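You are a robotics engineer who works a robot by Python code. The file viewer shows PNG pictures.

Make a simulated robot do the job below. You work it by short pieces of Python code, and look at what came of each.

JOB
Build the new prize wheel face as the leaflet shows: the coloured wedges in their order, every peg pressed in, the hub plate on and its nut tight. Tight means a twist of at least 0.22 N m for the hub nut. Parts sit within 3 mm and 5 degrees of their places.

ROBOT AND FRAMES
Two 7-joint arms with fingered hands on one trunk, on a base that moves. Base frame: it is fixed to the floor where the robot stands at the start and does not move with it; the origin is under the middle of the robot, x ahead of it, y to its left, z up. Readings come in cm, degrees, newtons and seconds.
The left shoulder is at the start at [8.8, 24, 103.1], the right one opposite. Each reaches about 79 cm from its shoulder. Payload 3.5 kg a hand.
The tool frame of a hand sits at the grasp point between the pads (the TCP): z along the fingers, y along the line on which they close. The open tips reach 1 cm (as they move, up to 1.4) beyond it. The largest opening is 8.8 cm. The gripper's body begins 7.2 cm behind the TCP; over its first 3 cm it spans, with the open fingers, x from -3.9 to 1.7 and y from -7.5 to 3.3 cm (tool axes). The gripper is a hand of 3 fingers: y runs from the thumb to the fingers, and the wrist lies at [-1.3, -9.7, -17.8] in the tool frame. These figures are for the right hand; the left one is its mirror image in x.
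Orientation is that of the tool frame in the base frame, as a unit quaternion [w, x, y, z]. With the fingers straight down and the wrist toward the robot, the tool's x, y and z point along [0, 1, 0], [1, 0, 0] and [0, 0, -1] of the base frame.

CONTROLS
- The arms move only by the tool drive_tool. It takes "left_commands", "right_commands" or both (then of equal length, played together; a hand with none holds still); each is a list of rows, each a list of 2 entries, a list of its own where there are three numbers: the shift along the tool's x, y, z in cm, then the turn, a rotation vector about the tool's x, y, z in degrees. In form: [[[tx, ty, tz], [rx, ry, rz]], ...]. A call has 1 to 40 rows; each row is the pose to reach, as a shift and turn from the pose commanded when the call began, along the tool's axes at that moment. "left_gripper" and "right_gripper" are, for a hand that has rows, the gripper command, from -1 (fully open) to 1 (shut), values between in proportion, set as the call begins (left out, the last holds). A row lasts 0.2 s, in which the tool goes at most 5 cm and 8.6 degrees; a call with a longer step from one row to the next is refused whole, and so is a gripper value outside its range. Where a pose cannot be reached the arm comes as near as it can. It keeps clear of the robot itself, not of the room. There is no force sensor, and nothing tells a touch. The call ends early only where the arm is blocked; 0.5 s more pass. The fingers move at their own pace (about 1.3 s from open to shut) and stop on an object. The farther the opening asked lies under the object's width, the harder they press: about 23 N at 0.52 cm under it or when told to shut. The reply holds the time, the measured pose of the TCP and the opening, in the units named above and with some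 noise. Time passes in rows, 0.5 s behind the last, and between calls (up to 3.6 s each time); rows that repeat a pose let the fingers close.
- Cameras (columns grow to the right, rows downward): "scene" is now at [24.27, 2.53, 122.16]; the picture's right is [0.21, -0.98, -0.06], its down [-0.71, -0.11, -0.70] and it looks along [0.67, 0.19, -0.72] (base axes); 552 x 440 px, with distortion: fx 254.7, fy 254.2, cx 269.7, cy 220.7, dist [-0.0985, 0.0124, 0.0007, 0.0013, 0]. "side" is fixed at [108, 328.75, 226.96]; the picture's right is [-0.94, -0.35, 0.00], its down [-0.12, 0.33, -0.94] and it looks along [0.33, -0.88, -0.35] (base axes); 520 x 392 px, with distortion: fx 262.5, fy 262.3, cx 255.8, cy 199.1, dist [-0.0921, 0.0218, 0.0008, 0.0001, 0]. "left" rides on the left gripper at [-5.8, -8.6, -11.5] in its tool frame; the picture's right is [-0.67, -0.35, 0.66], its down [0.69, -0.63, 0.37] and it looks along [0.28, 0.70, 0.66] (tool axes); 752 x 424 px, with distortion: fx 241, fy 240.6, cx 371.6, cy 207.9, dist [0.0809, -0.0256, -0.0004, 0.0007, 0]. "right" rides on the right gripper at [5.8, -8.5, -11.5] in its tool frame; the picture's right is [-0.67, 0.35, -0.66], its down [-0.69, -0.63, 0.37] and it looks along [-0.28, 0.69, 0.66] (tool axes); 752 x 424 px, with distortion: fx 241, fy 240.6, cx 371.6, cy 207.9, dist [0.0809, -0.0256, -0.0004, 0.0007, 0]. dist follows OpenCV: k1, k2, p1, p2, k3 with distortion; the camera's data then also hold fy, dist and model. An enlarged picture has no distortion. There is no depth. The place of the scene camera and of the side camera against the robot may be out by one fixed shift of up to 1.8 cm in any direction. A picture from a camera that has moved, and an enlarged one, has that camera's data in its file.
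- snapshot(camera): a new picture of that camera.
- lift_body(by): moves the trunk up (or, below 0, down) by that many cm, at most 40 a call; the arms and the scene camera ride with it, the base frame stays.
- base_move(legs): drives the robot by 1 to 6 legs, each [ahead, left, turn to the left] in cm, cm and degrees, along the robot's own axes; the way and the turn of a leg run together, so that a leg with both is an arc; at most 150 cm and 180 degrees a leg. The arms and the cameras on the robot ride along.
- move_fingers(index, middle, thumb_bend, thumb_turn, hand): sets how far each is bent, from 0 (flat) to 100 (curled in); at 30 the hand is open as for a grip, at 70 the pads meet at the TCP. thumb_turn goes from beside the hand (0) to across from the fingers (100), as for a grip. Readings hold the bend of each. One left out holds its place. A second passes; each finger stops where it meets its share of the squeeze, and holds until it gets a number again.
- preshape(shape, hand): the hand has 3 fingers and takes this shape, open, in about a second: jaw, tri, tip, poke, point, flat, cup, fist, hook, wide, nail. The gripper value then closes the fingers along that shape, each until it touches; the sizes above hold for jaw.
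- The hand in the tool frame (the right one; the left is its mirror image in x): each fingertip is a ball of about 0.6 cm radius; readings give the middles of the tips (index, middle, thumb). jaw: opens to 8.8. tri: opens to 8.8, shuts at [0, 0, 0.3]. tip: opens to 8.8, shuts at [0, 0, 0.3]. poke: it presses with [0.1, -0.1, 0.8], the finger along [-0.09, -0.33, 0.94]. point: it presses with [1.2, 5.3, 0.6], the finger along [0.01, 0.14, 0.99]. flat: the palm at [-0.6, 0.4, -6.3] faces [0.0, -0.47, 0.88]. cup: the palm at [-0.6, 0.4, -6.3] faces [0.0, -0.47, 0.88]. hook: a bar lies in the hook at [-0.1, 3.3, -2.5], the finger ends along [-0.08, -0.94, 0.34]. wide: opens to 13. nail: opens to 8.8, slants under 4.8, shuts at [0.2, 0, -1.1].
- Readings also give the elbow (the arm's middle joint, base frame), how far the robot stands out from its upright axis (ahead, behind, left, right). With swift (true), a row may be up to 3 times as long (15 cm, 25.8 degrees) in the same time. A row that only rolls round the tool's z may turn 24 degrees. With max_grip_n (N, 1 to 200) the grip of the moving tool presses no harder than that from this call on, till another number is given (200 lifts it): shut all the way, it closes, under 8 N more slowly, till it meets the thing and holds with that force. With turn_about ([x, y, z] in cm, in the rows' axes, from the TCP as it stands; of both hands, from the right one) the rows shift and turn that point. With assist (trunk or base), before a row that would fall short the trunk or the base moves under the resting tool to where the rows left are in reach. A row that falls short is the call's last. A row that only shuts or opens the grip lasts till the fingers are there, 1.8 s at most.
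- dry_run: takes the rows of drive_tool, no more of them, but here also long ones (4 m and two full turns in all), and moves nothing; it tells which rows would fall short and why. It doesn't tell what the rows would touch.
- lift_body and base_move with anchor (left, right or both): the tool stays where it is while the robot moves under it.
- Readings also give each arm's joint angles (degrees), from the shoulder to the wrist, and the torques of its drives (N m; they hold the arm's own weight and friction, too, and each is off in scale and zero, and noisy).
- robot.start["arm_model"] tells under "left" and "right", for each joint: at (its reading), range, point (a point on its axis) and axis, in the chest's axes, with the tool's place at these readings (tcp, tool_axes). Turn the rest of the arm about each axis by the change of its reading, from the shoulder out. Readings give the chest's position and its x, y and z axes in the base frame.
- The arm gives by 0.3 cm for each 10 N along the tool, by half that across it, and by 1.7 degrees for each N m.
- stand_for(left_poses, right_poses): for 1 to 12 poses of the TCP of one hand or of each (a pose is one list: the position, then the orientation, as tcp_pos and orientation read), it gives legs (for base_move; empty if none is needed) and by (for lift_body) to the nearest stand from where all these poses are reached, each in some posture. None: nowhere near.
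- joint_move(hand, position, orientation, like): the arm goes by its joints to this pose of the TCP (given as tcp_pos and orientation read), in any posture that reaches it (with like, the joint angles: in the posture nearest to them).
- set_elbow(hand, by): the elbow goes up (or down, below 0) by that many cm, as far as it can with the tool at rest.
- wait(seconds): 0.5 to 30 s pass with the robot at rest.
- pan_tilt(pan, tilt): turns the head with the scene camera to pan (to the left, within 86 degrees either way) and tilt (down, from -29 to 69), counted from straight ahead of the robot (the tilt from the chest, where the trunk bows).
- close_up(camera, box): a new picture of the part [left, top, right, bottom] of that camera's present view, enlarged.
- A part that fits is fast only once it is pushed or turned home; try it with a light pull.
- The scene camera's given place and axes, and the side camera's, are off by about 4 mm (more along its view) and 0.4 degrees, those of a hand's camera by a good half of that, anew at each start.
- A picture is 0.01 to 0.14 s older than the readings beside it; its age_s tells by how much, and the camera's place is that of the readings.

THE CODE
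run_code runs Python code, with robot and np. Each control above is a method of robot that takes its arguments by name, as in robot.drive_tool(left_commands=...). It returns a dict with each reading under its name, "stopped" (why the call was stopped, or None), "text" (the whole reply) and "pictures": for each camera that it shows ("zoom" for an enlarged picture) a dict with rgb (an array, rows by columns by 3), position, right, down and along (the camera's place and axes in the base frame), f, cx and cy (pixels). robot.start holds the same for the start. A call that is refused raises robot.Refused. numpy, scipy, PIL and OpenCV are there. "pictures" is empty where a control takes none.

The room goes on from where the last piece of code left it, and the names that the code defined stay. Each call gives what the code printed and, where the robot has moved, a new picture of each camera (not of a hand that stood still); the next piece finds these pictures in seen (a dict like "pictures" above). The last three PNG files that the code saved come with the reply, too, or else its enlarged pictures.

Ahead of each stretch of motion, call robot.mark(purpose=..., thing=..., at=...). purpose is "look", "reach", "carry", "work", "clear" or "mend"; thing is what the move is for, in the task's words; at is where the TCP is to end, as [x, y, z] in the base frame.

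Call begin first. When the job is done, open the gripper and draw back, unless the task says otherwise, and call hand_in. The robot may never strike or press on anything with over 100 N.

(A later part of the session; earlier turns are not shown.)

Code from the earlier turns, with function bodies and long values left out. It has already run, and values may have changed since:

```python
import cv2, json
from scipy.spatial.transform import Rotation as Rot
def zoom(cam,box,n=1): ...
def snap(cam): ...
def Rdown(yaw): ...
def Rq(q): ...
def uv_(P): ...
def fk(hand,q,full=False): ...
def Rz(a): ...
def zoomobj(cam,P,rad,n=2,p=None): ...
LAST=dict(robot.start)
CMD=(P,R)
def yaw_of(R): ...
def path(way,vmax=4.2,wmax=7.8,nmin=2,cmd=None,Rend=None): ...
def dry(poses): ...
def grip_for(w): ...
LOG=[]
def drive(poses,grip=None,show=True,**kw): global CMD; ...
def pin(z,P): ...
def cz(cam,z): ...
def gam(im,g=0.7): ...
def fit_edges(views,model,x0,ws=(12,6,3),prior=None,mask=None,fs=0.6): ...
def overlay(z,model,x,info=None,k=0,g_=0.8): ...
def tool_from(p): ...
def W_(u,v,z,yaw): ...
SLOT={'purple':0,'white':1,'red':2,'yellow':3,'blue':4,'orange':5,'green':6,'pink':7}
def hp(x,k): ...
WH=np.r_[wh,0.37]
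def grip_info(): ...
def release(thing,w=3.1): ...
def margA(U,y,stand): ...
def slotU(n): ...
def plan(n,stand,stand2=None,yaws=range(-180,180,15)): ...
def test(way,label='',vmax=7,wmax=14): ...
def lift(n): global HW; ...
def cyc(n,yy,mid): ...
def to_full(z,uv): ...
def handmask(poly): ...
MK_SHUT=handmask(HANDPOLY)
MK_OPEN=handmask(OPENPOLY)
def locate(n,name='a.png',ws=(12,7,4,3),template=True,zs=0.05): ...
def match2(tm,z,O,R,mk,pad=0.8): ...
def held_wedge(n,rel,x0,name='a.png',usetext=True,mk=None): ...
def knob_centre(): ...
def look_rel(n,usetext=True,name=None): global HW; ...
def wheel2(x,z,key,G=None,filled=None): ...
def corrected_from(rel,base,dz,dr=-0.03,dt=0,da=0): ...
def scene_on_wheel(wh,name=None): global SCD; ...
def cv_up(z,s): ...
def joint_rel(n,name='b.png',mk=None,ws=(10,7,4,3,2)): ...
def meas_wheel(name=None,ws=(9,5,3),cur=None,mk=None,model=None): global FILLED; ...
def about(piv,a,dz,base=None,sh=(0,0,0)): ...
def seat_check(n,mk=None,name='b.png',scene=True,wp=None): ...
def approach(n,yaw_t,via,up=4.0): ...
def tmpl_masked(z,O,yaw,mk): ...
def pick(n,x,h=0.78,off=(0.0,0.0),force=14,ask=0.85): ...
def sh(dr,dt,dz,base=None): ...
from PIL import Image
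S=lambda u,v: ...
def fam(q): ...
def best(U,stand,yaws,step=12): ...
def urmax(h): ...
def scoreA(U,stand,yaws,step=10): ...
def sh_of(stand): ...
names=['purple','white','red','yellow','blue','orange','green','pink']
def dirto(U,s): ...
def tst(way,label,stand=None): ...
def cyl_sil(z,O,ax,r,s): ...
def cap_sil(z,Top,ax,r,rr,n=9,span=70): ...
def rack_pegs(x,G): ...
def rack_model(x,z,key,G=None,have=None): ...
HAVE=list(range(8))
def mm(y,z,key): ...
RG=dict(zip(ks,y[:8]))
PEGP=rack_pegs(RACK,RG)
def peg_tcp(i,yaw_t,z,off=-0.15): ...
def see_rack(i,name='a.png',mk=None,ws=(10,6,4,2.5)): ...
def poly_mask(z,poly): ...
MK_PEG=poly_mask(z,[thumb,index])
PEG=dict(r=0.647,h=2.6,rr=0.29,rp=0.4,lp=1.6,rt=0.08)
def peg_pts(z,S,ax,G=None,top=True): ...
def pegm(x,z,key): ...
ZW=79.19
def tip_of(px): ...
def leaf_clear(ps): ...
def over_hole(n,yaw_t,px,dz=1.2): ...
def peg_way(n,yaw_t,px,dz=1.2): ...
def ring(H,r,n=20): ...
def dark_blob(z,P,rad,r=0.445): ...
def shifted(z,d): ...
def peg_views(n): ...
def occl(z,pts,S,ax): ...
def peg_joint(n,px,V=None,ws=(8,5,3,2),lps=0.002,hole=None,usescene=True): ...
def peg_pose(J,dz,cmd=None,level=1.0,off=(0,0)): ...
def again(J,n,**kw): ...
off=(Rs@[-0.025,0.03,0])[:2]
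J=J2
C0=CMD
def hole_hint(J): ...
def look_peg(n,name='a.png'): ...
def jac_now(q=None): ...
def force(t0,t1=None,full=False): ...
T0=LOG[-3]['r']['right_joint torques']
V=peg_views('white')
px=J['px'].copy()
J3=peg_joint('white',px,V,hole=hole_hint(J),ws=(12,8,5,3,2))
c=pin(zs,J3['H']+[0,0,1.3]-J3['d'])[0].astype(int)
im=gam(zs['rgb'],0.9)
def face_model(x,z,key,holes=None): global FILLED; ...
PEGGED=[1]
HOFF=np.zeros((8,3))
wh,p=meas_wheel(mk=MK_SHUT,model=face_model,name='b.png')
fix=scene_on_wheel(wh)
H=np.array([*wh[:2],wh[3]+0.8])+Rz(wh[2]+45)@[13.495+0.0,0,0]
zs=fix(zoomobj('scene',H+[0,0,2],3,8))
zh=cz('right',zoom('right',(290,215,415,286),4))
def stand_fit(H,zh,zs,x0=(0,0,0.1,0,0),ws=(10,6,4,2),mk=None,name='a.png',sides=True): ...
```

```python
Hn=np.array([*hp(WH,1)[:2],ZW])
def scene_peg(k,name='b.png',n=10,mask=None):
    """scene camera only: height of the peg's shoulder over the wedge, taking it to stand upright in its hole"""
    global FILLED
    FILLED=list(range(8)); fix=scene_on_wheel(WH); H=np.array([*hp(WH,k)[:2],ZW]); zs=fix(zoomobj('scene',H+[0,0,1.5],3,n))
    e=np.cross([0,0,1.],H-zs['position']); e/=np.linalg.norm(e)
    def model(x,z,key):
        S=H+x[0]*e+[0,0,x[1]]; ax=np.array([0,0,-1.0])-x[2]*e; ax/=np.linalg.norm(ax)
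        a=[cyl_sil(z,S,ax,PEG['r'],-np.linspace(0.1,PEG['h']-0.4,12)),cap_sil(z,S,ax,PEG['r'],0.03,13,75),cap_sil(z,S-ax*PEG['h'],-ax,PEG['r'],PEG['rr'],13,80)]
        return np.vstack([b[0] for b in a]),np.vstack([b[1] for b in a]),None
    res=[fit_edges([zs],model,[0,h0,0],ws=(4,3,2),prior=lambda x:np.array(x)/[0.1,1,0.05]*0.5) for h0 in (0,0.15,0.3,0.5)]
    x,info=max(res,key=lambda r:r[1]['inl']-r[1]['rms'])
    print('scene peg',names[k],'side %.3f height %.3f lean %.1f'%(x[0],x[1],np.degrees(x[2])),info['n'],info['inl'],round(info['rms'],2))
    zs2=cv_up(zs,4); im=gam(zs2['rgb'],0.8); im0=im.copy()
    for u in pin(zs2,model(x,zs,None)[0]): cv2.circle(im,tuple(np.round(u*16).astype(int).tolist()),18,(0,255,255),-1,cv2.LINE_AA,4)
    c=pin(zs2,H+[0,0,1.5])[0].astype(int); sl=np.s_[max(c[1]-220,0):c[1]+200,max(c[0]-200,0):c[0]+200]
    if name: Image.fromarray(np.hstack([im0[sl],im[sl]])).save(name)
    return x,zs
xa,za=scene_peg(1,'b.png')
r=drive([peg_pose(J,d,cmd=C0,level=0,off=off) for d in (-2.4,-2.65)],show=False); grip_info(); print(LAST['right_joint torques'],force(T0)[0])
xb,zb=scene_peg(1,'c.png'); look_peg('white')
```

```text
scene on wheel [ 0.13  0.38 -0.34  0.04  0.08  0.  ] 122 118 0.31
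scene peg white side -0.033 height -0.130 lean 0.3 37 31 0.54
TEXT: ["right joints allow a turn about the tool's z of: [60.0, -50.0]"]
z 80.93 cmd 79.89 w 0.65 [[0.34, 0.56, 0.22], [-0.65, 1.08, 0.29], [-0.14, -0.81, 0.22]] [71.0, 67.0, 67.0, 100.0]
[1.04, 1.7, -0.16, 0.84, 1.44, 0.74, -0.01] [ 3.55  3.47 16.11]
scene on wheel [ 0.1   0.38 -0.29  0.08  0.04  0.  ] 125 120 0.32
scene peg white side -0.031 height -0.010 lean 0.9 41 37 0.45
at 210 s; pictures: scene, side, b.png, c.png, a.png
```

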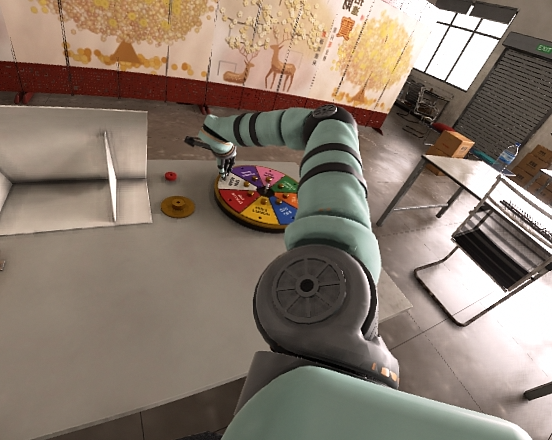

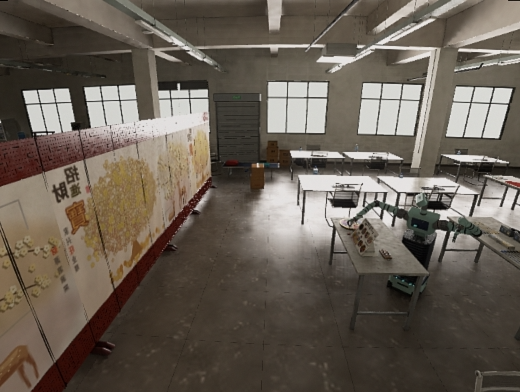

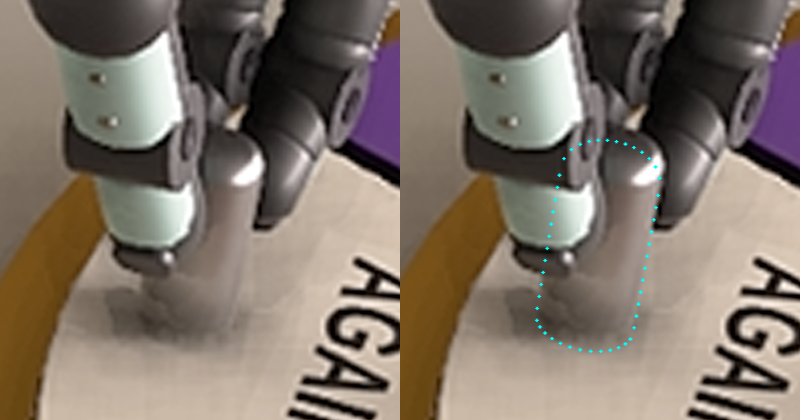

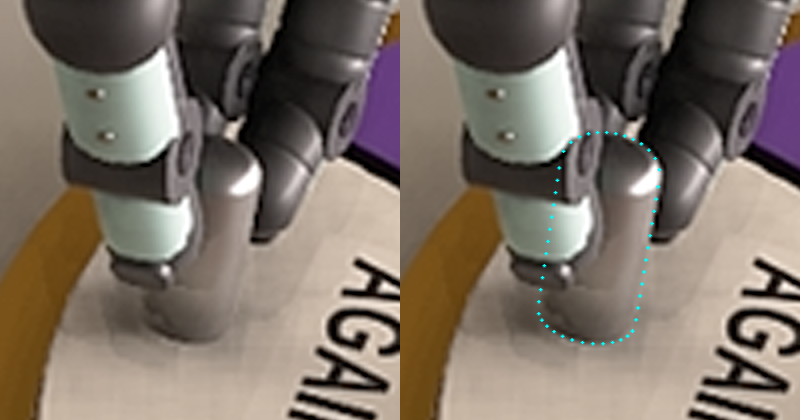

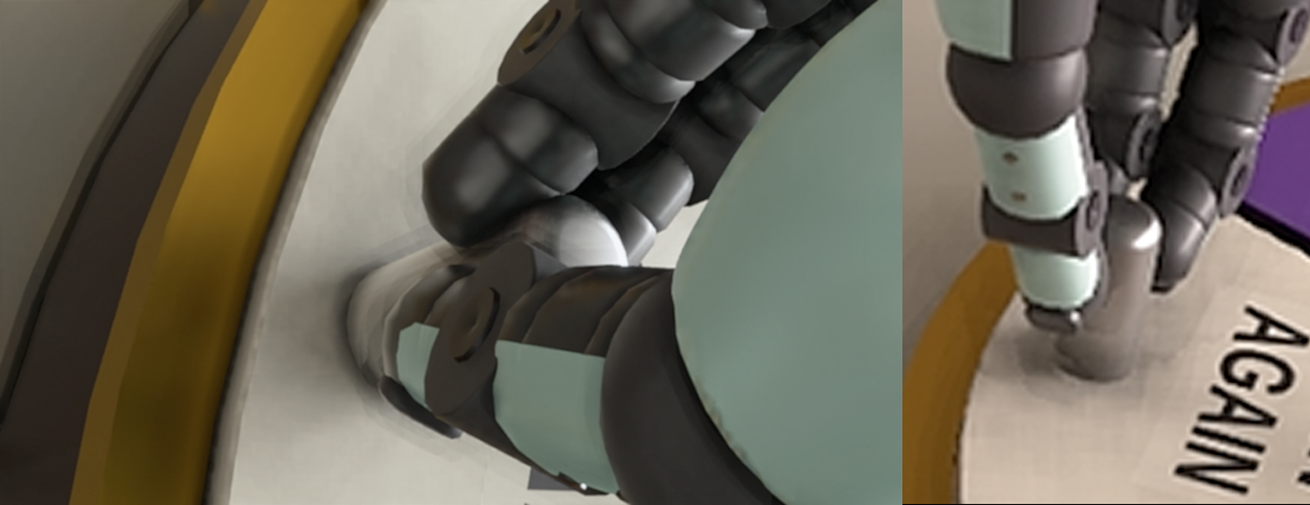

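```python
P,R=CMD
r=drive([(P+[0,0,0.7],R),(P+[0,0,1.38],R)],show=False); grip_info(); print(LAST['right_joint torques'],force(T0)[0])
xb,zb=scene_peg(1,'c.png'); look_peg('white')
```

```text
TEXT: ["right joints allow a turn about the tool's z of: [60.0, -50.0]"]
z 80.89 cmd 81.27 w 0.4 [[0.43, 0.18, 0.09], [-1.29, 0.81, 0.3], [0.18, -0.46, 0.14]] [72.0, 68.0, 68.0, 100.0]
[8.01, 7.31, 6.89, -5.44, -0.91, -0.2, 0.17] [-3.13  1.56 -4.47]
scene on wheel [ 0.12  0.38 -0.31  0.04  0.07  0.  ] 123 119 0.28
scene peg white side -0.091 height 0.078 lean -1.3 39 37 0.5
at 211 s; pictures: scene, left, side, c.png, a.png
```

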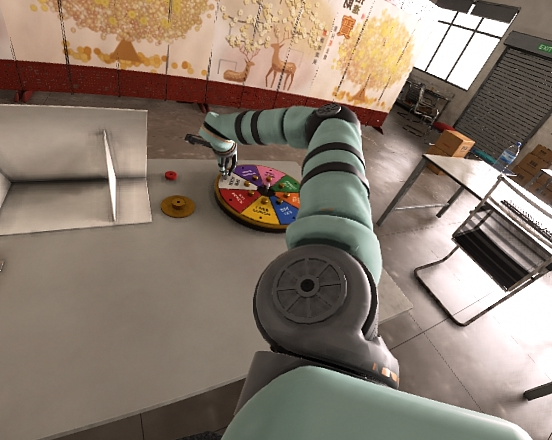

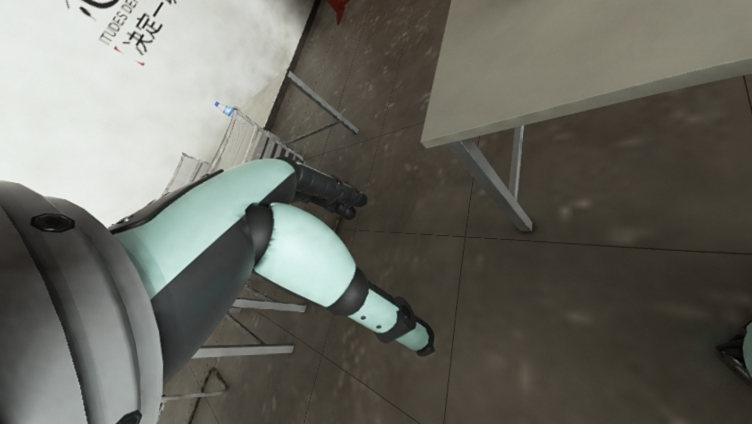

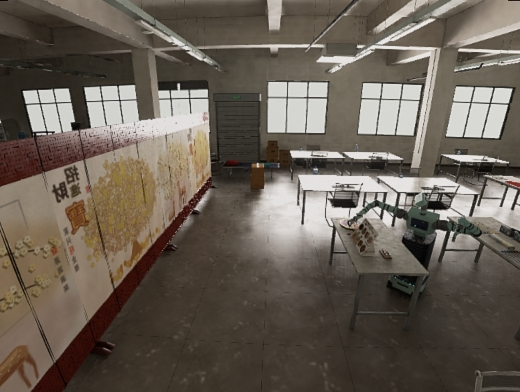

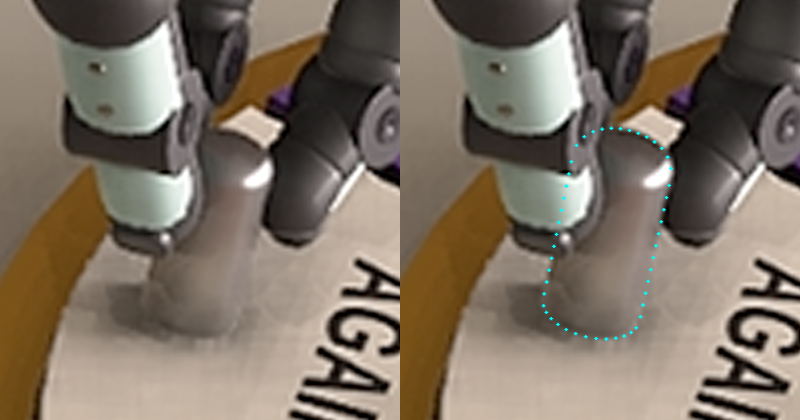

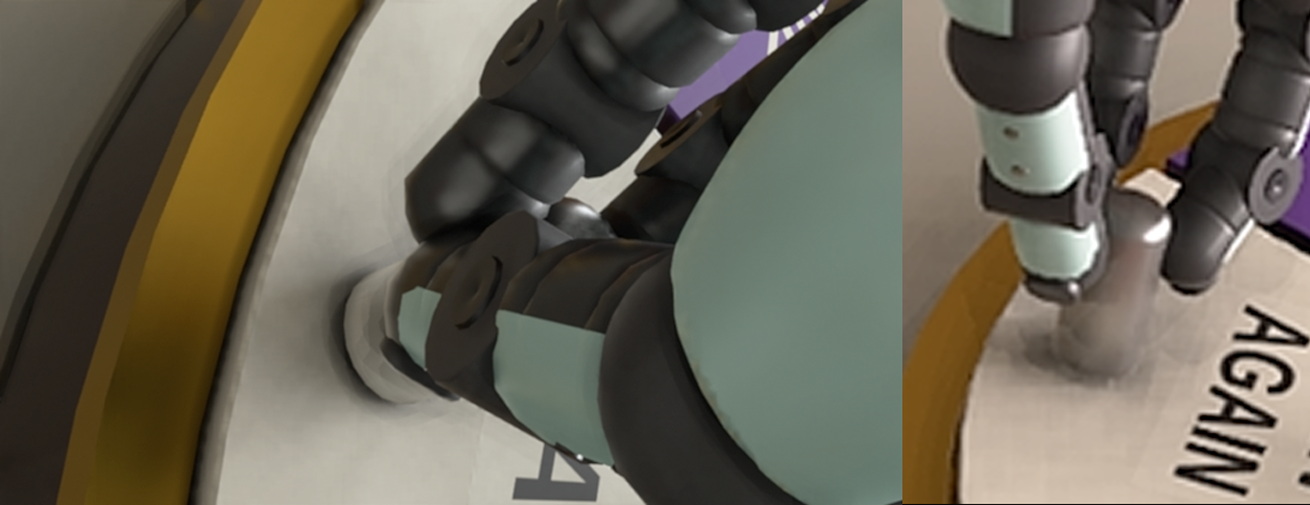

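```python
r=release('peg',2.7)
xb,zb=scene_peg(1,'c.png')
wh,p=meas_wheel(mk=MK_OPEN,model=face_model)
fix=scene_on_wheel(wh); H=np.array([*wh[:2],wh[3]+0.8])+Rz(wh[2]+45)@[13.495+0.0,0,0]
zs=fix(zoomobj('scene',H+[0,0,2],3,8)); zh=cz('right',zoom('right',(290,215,415,286),4))
x=stand_fit(H,zh,zs,mk=MK_OPEN)
```

```text
TEXT: ["right joints allow a turn about the tool's z of: [60.0, -50.0]"]
z 81.28 cmd 81.27 w 2.8 [[0.53, 2.02, 0.28], [-0.97, 2.04, 0.32], [-0.02, -1.98, 0.16]] [58.0, 58.0, 58.0, 100.0]
scene on wheel [ 0.13  0.38 -0.32  0.06  0.04  0.  ] 121 115 0.3
scene peg white side -0.017 height 0.115 lean -1.8 41 38 0.5
wheel [97.852, -6.219, 32.206, 78.424] 78 59 0.39 [59, 59, 58, 58, 58, 55, 55, 55, 48, 43, 42]
scene on wheel [ 0.04  0.32 -0.36  0.06  0.04  0.  ] 121 115 0.32
shoulder-hole [-0.03, -0.019, 0.134] tilt [-0.2, 1.7] 61 57 0.48
at 212 s; pictures: scene, right, side, c.png, a.png
```

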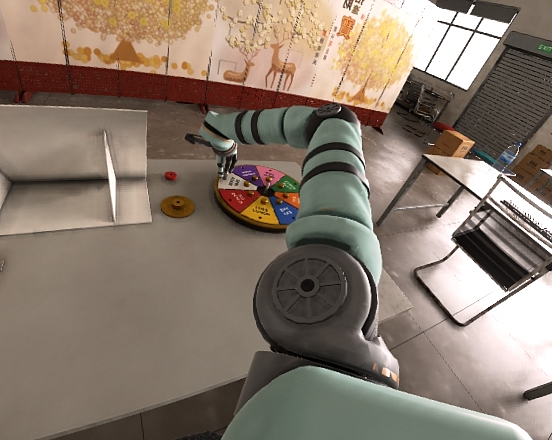

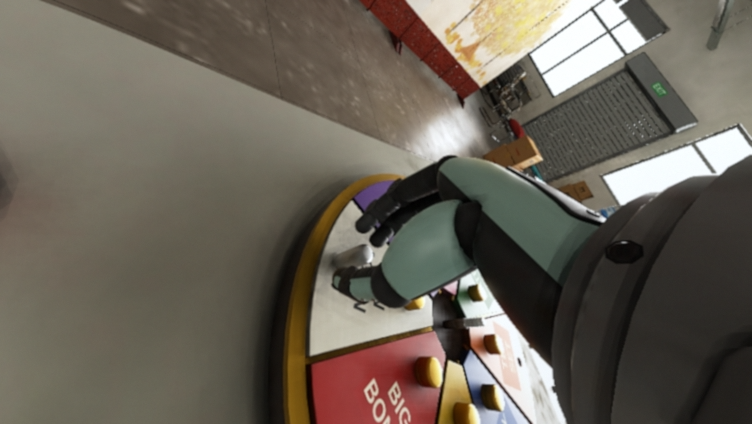

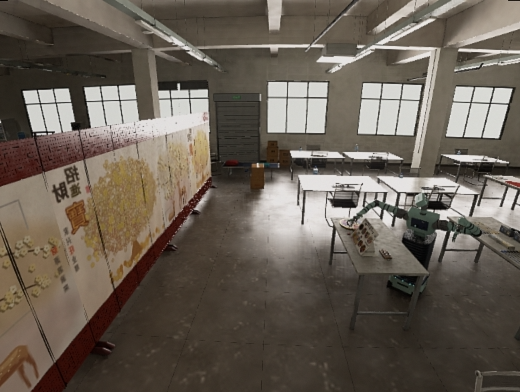

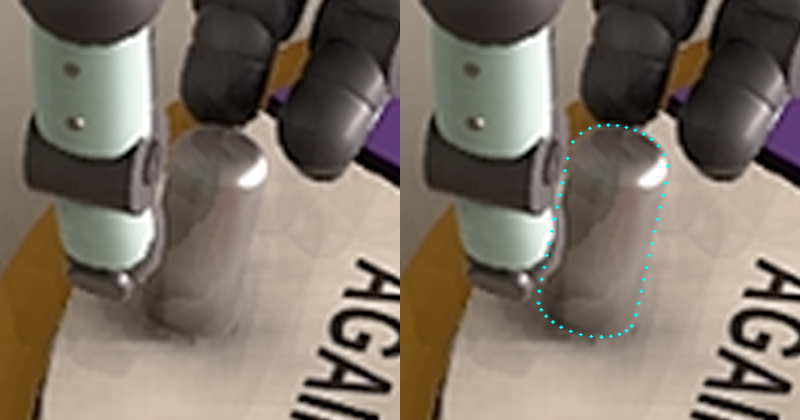

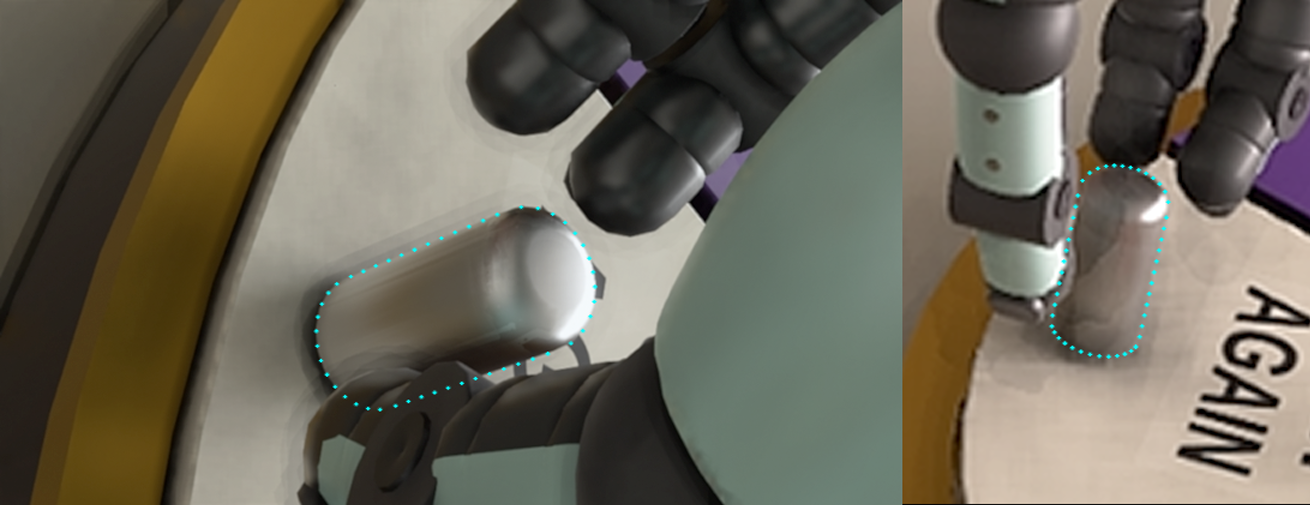

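```python
Pt,Rt=tool_from(snap('right')); top=H+x[:3]+2.6*np.array([-x[3],-x[4],1.0]); print('top in tool',Rt.T@(top-Pt))
R1=Rdown(yaw_of(CMD[1])); CUP=np.array([-0.2,0.06,0.68])
Pc=CMD[0]+(top-R1@CUP)-Pt; print(Pc-CMD[0])
robot.mark(purpose='work',thing='peg',at=[float(v) for v in Pc])
r=drive([(CMD[0]+[0,0,1.0],CMD[1]),(Pc+[0,0,0.55],R1)],show=False)
r=drive([CMD],grip=1.0,max_grip_n=24,show=False); grip_info(); c=knob_centre(); T1=LAST['right_joint torques']
wh,p=meas_wheel(mk=MK_SHUT,model=face_model); fix=scene_on_wheel(wh); H=np.array([*wh[:2],wh[3]+0.8])+Rz(wh[2]+45)@[13.495+0.0,0,0]
zs=fix(zoomobj('scene',H+[0,0,2],3,8)); zh=cz('right',zoom('right',(290,215,415,286),4)); x=stand_fit(H,zh,zs,mk=MK_PEG)
Pt,Rt=tool_from(p); top=H+x[:3]+2.6*np.array([-x[3],-x[4],1.0]); print('top in tool',Rt.T@(top-Pt))
```

```text
top in tool [-0.37  0.12 -0.54]
[-0.04 -0.16  1.23]
TEXT: ["right joints allow a turn about the tool's z of: [60.0, -50.0]"]
TEXT: ["right joints allow a turn about the tool's z of: [60.0, -50.0]"]
z 83.2 cmd 83.05 w 0.01 [[0.52, 0.27, 0.31], [-0.86, 0.01, 0.2], [-0.03, -0.22, 0.18]] [71.0, 72.0, 70.0, 100.0]
   grip centre [-0.25  0.58] r 0.84 angles [ -22. -137.  -74.]
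wheel [97.802, -6.247, 32.207, 78.404] 93 71 0.48 [71, 70, 70, 70, 70, 70, 70, 56, 50, 50, 49]
scene on wheel [ 0.08  0.34 -0.33  0.07  0.05  0.  ] 128 122 0.34
shoulder-hole [-0.012, -0.04, 0.1] tilt [-0.1, 1.5] 64 63 0.36
top in tool [-0.23  0.01  1.28]
at 215 s; pictures: scene, right, side, a.png
```

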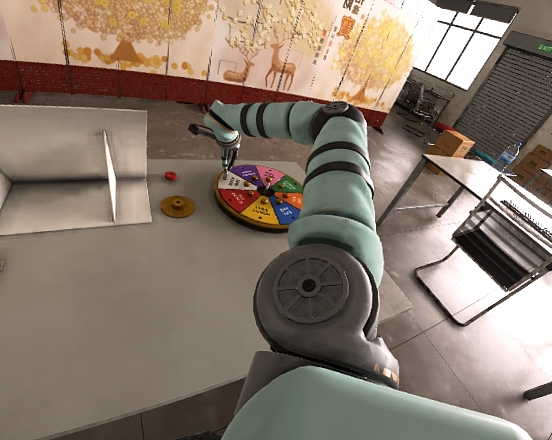

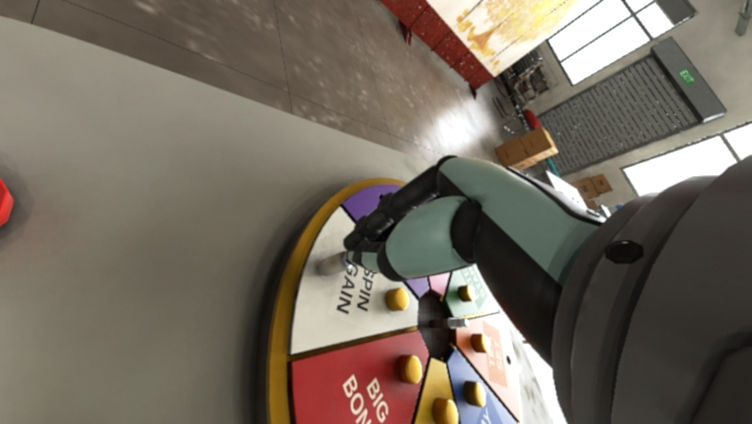

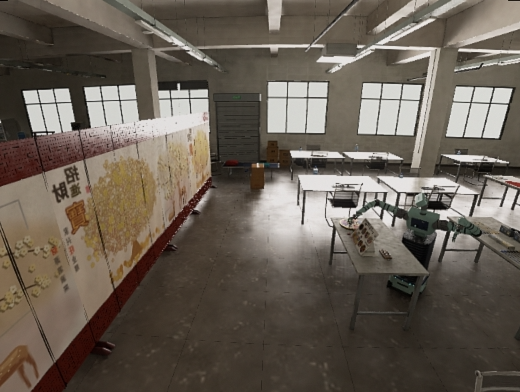

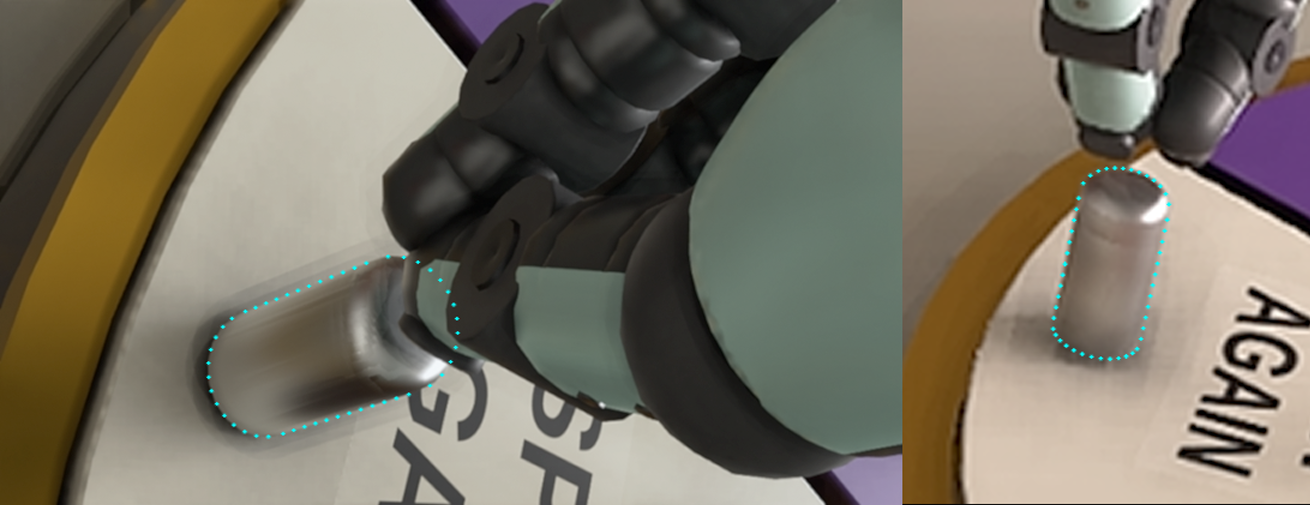

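```python
P,R=CMD
r=drive([(P-[0,0,d],R) for d in (0.5,0.9,1.3,1.65)],show=False); grip_info(); print(LAST['right_joint torques'],force(T1)[0])
xb,zb=scene_peg(1,'c.png'); look_peg('white')
```

```text
TEXT: ["right joints allow a turn about the tool's z of: [60.0, -50.0]"]
z 82.16 cmd 81.4 w 0.01 [[0.48, 0.0, 0.13], [-1.15, -0.03, 0.24], [-0.22, 0.41, -0.09]] [71.0, 72.0, 70.0, 100.0]
[0.95, 3.41, -0.7, -0.64, 0.59, 1.02, 0.0] [ 1.96  6.05 14.29]
scene on wheel [ 0.17  0.37 -0.35  0.03  0.04  0.  ] 130 125 0.3
scene peg white side -0.022 height 0.032 lean -0.8 45 38 0.47
at 216 s; pictures: scene, right, left, side, c.png, a.png
```

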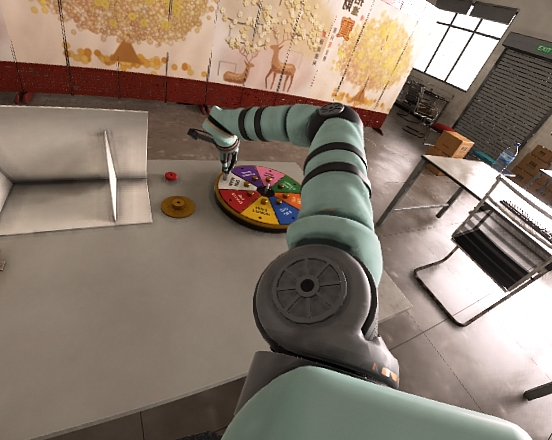

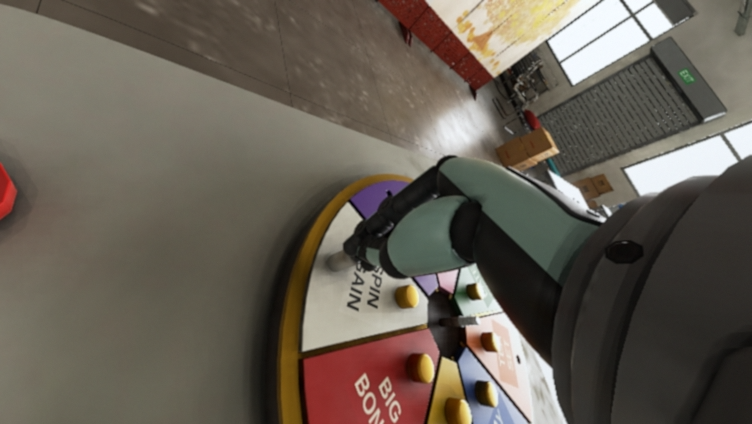

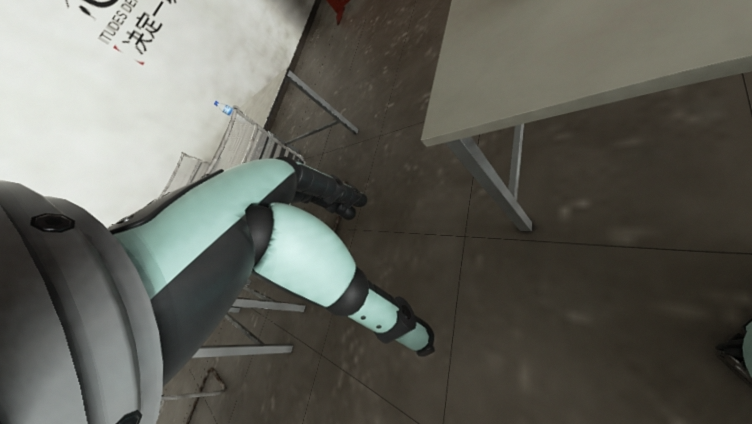

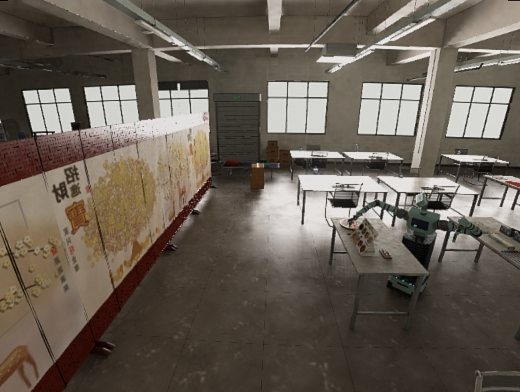

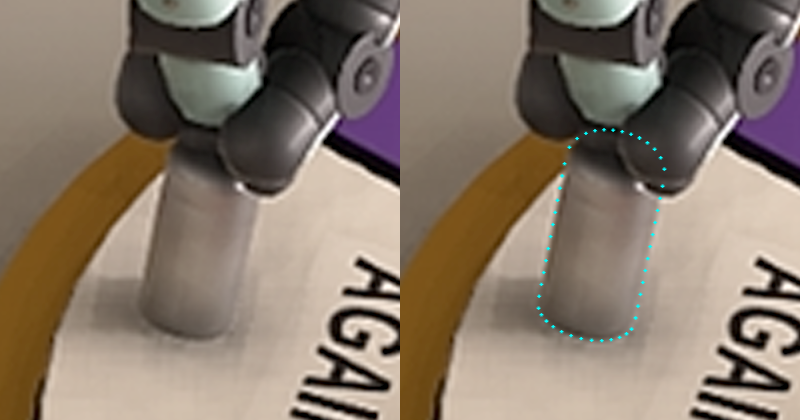

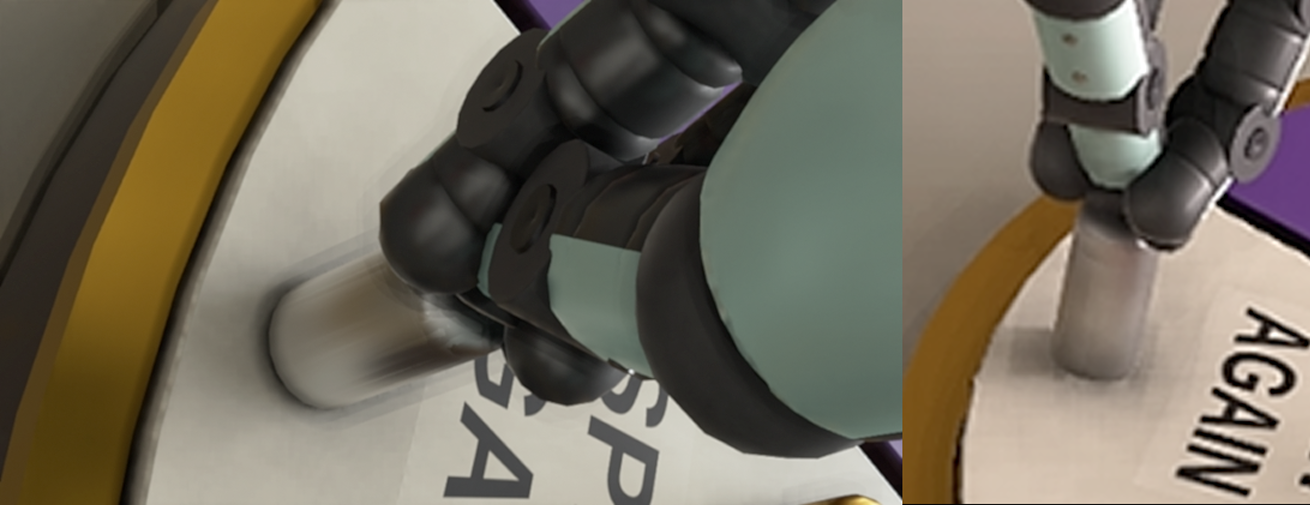

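```python
robot.mark(purpose='clear',thing='peg',at=[float(v) for v in CMD[0]+[0,0,2.4]])
P,R=CMD
r=drive([(P+[0,0,d],R) for d in (1.1,2.4)],show=False); grip_info()
xb,zb=scene_peg(1,'c.png')
wh,p=meas_wheel(mk=MK_SHUT,model=face_model); fix=scene_on_wheel(wh); H=np.array([*wh[:2],wh[3]+0.8])+Rz(wh[2]+45)@[13.495+0.0,0,0]
zs=fix(zoomobj('scene',H+[0,0,2],3,8)); zh=cz('right',zoom('right',(270,215,395,286),4)); x=stand_fit(H,zh,zs,mk=MK_PEG)
```

```text
TEXT: ["right joints allow a turn about the tool's z of: [60.0, -50.0]"]
z 83.74 cmd 83.8 w 0.01 [[0.59, 0.0, 0.24], [-0.77, 0.0, 0.18], [0.01, 0.35, -0.05]] [72.0, 72.0, 70.0, 100.0]
scene on wheel [ 0.15  0.37 -0.34  0.05  0.04  0.  ] 133 129 0.29
scene peg white side -0.014 height 0.018 lean -0.8 52 49 0.29
wheel [97.746, -6.234, 32.207, 78.336] 87 68 0.55 [68, 68, 68, 68, 51, 51, 51, 51, 51, 51, 44]
scene on wheel [ 0.16  0.33 -0.29  0.05  0.05  0.  ] 134 130 0.28
shoulder-hole [0.037, -0.04, -0.008] tilt [-0.4, -0.1] 81 75 0.47
at 217 s; pictures: scene, right, left, side, c.png, a.png
```

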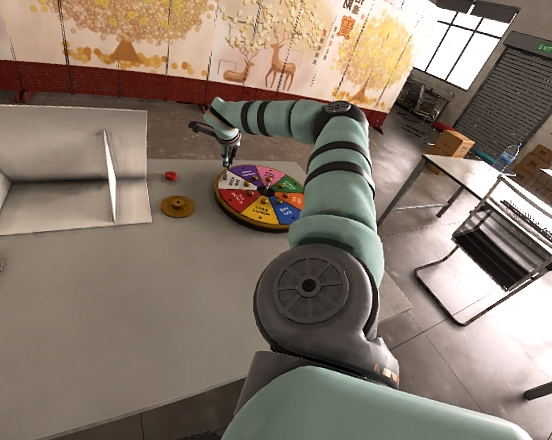

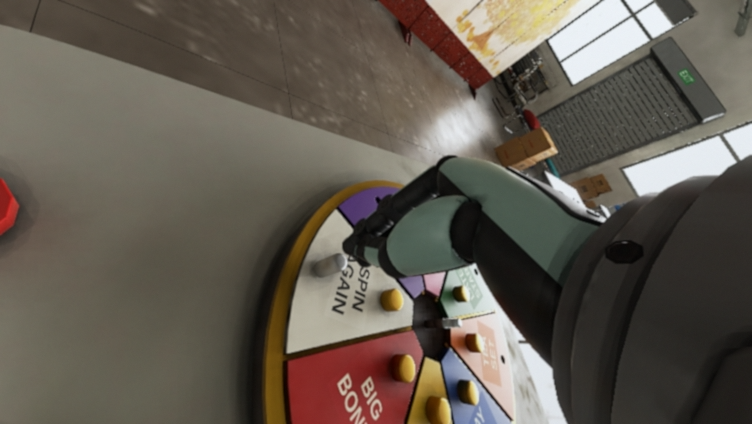

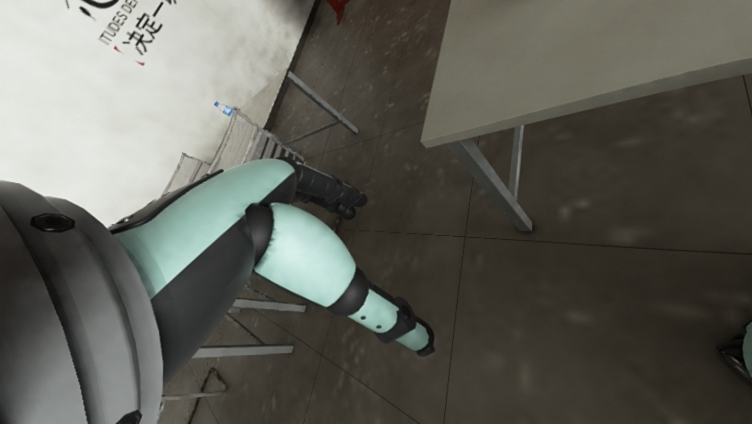

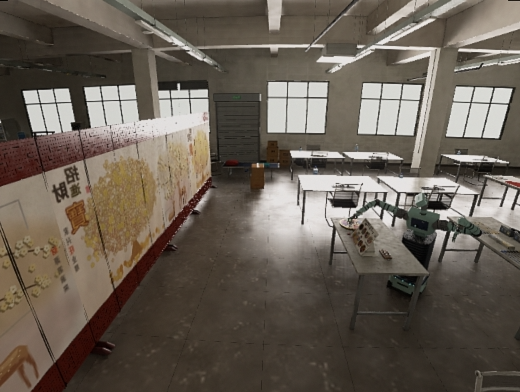

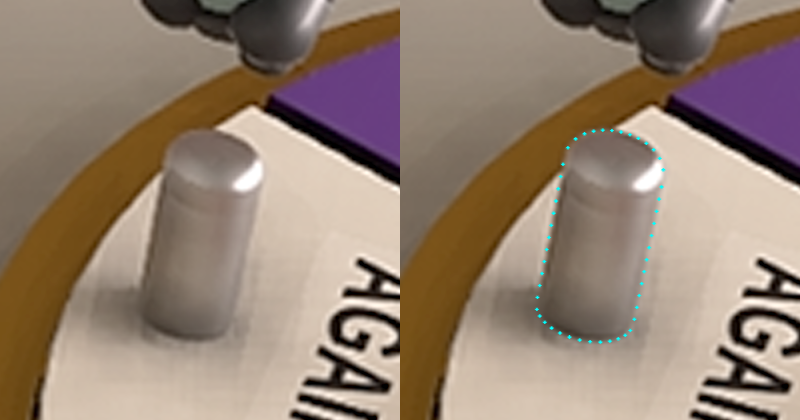

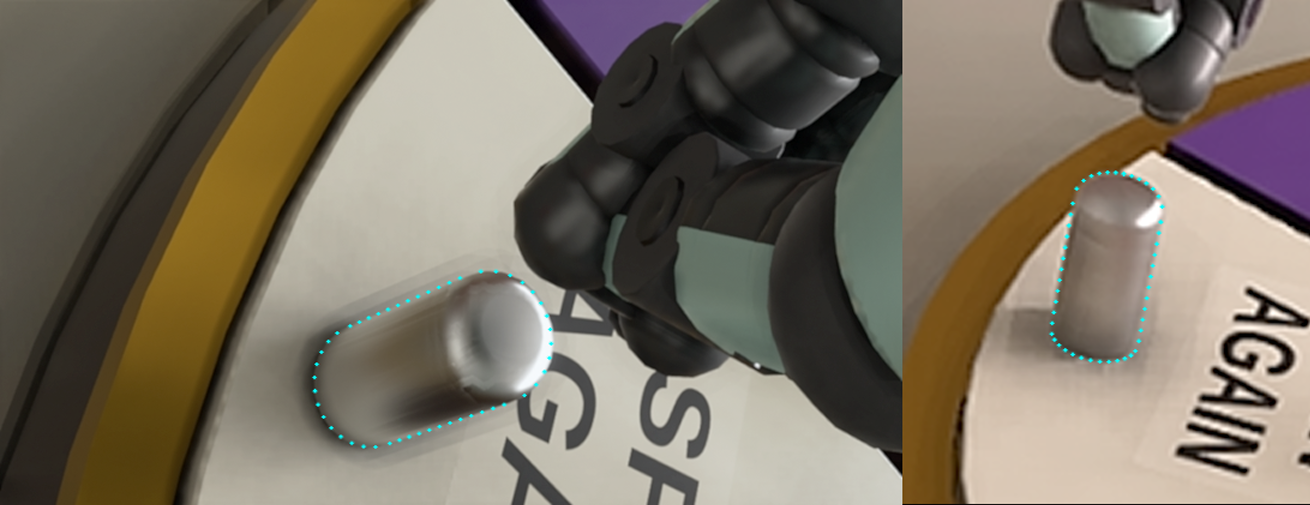

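```python
g0=[L['cmd'] for L in LOG if abs(L['cmd'][0][2]-80.34)<0.02 and abs(uv_(L['cmd'][0])[1]-32)<1][0]
PG=np.array([-0.02,0.05,-0.7]); DPEG=g0[0]+g0[1]@[-0.1,0.04,-0.67]-(PEGP[0]+[0,0,RG['h']]); print('cmd offset',DPEG)
def peg_grip_pose(i,yaw_t=42):
    R=Rdown(yaw_t+18); return PEGP[i]+[0,0,RG['h']]+DPEG-R@PG,R
def to_peg(i,yaw_t=42,grip=None,do=True):
    U=uv_(CMD[0]); y=yaw_of(CMD[1])-18; P,R=peg_grip_pose(i,yaw_t); T=uv_(P); w=[]
    v3=np.array([81,-16.0]) if U[0]>86 else np.array([77.5,-14.0]); dirn=(v3-U[:2])/np.linalg.norm(v3-U[:2])
    if U[2]<83.2: w.append(W_(U[0],U[1],83.3,y))
    w+=[W_(*(U[:2]+3*dirn),84.8,y+1),W_(*v3,85.3,max(-40,0.6*y-8)),W_(75,8,85.3,-4),W_(T[0]-0.3,T[1]-3,84.2,yaw_t-3),(P[0],P[1],82.3,yaw_t+18)]
    ps=path(w)+[(P+[0,0,0.9],R),(P,R)]; d=dry(ps); print(len(ps),d,leaf_clear(ps))
    if not d.startswith('every row'): raise RuntimeError('not moved')
    if not do: return ps
    robot.mark(purpose='reach',thing='peg',at=[float(v) for v in P])
    drive(ps,grip=grip,show=False); grip_info(); print(LAST['right_joint angles'])
    top,Pt,Rt,x=see_rack(i); return Rt.T@(top-Pt)
print([uv_(p).round(1).tolist() for p,R in to_peg(4,do=False)])
k=to_peg(4,grip=grip_for(2.7))
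```

```text
cmd offset [-0.14  0.03  0.04]
21 every row is in reach {'tcp': 4.3, 'cam': 4.0, 'wrist': 8.7, 'body': 2.6}
[[96.3, -23.6, 84.6], [92.7, -21.9, 85.0], [89.1, -20.2, 85.1], [85.5, -18.6, 85.2], [82.0, -16.7, 85.3], [79.1, -13.9, 85.3], [77.4, -10.4, 85.3], [76.3, -6.5, 85.3], [75.6, -2.6, 85.3], [75.1, 1.4, 85.3], [75.0, 5.3, 85.3], [75.1, 9.3, 85.3], [75.4, 12.9, 85.3], [75.9, 16.2, 85.2], [76.4, 19.3, 85.0], [77.0, 22.6, 84.8], [77.6, 26.3, 84.5], [78.1, 30.1, 83.6], [78.2, 31.9, 82.3], [78.2, 31.9, 81.2], [78.2, 31.9, 80.3]]
21 every row is in reach {'tcp': 4.3, 'cam': 4.0, 'wrist': 8.7, 'body': 2.6}
TEXT: ["right joints allow a turn about the tool's z of: [90.0, -20.0]"]
z 80.29 cmd 80.31 w 2.79 [[0.48, 1.9, 0.26], [-0.91, 1.99, 0.29], [-0.02, -1.99, 0.23]] [58.0, 58.0, 58.0, 100.0]
[89.1, 53.0, -73.0, 82.2, -145.8, 72.7, -138.6]
rack [61.03 59.04 17.1  78.37] 165 158 0.38 peg top in tool [ 0.03  0.09 -0.66] tool tilt [ 0.08 -0.18 -0.  ]
at 223 s; pictures: scene, right, side, a.png
```

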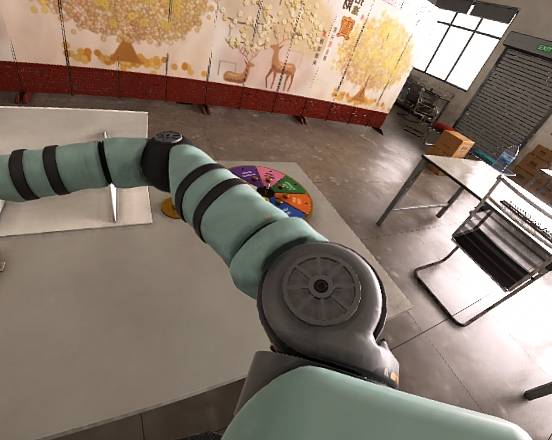

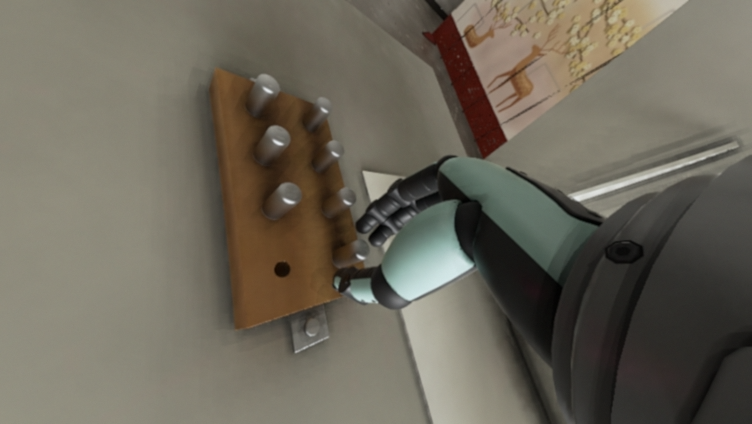

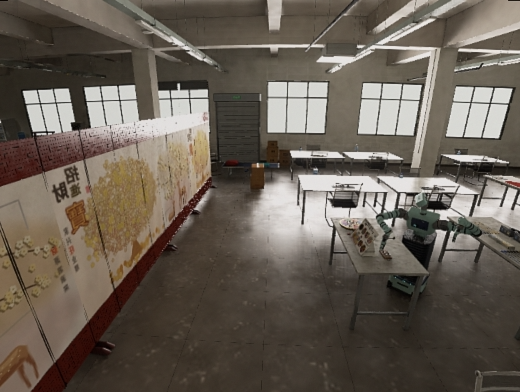

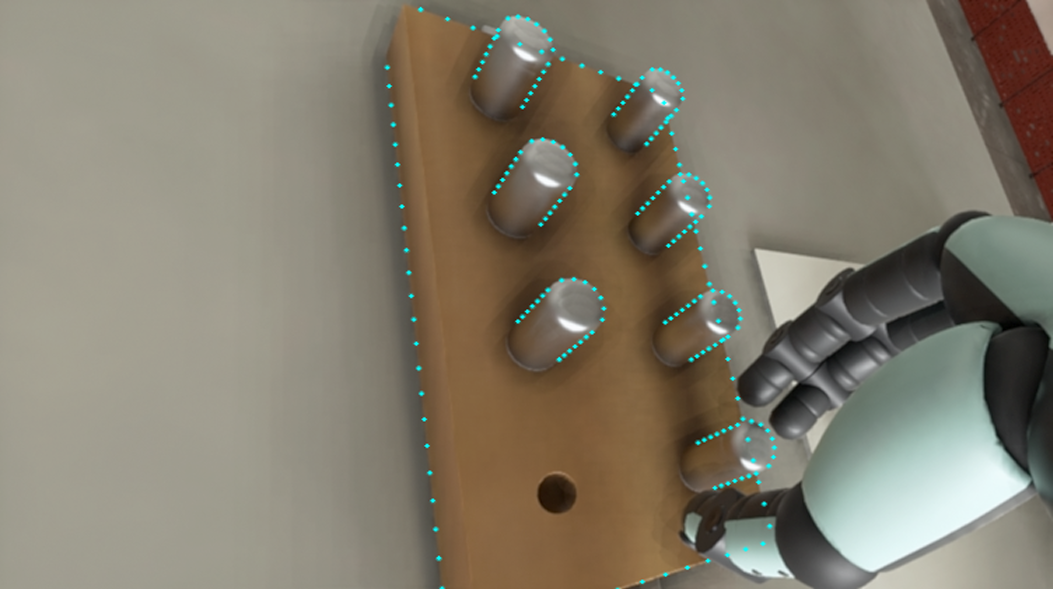

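```python
PEG['lp']=1.5
def peg_way(n,yaw_t,px,dz=1.2):
    tg=over_hole(n,yaw_t,px,dz); U=uv_(CMD[0]); y0=yaw_of(CMD[1])-18; T=uv_(tg[:3])
    v3=np.array([81,-16.0]) if T[0]>86 else np.array([77.5,-14.0]); dirn=(T[:2]-v3)/np.linalg.norm(T[:2]-v3)
    return [W_(U[0]-0.4,U[1]-4,85.9,y0-4),W_(75,8,86.3,-4),W_(*v3,86.4,max(-40,0.6*yaw_t-8)),W_(*(T[:2]-2.0*dirn),86.1,yaw_t+1),tg]
def carry_peg(i,n,yaw_t,px,up=3.0):
    P,R=CMD; lift_=[(P+[0,0,d],R) for d in (0.5,1.5,up)]+([(P+[0,0,4.6],R)] if up>3.05 else [])
    sv=CMD; globals()['CMD']=lift_[-1]
    try: ps=lift_+path(peg_way(n,yaw_t,px))
    finally: globals()['CMD']=sv
    d=dry(ps); print(len(ps),d,leaf_clear(ps))
    if not d.startswith('every row'): raise RuntimeError('not moved')
    Hk=hp(WH,SLOT[n]); robot.mark(purpose='carry',thing='peg',at=[float(Hk[0]),float(Hk[1]),81.0])
    drive(ps,show=False); HAVE.remove(i); grip_info(); print(LAST['right_joint angles'])
def grip_peg(ask=0.3,force=20):
    drive([CMD],grip=grip_for(ask),max_grip_n=force,show=False); grip_info(); c=knob_centre()
    t=np.array(LAST['right_fingertips']); ok=0.5<LAST['right_grip_width']<0.95 and abs(c[0]+0.15)<0.35 and min(t[0,1],t[1,1])>0.4
    return ok
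ok=grip_peg(); print(ok)
z=zoom('right',(280,215,405,286),3); Image.fromarray(gam(z['rgb'])).save('b.png')
if ok:
    PX=np.array([-0.12,0.07,1.93,0.01,-0.04])
    carry_peg(4,'purple',-40,PX)
    J=peg_joint('purple',PX,ws=(12,8,5,3,2))
```

```text
TEXT: ["right joints allow a turn about the tool's z of: [90.0, -20.0]"]
z 80.32 cmd 80.31 w 0.82 [[0.52, 0.94, 0.3], [-1.04, 0.8, 0.29], [0.07, -0.8, 0.08]] [68.0, 70.0, 66.0, 100.0]
   grip centre [-0.2  0.2] r 1.03 angles [ 46. 144. -75.]
True
24 every row is in reach {'tcp': 4.3, 'cam': 6.0, 'wrist': 9.1, 'body': 2.6}
TEXT: ["right joints allow a turn about the tool's z of: [20.0, -20.0]"]
z 83.87 cmd 83.82 w 0.28 [[0.58, 0.69, 0.38], [-1.0, 0.79, 0.3], [-0.06, -0.87, 0.25]] [68.0, 69.0, 69.0, 100.0]
[74.3, 99.1, -92.7, 46.2, -102.7, 58.3, -135.8]
peg in tool [-0.035, -0.19, 1.542, 0.051, -0.042] lp 1.50 hole [109.28, 0.78, 79.15] scene d [-0.16, -0.5, 0.34] 58 52 0.44
   tip-hole [-0.341, 0.195, 1.753] in tool axes [0.052, -0.386, -1.754] tilt deg [-1.1, 3.5]
at 230 s; pictures: scene, right, side, b.png, a.png
```

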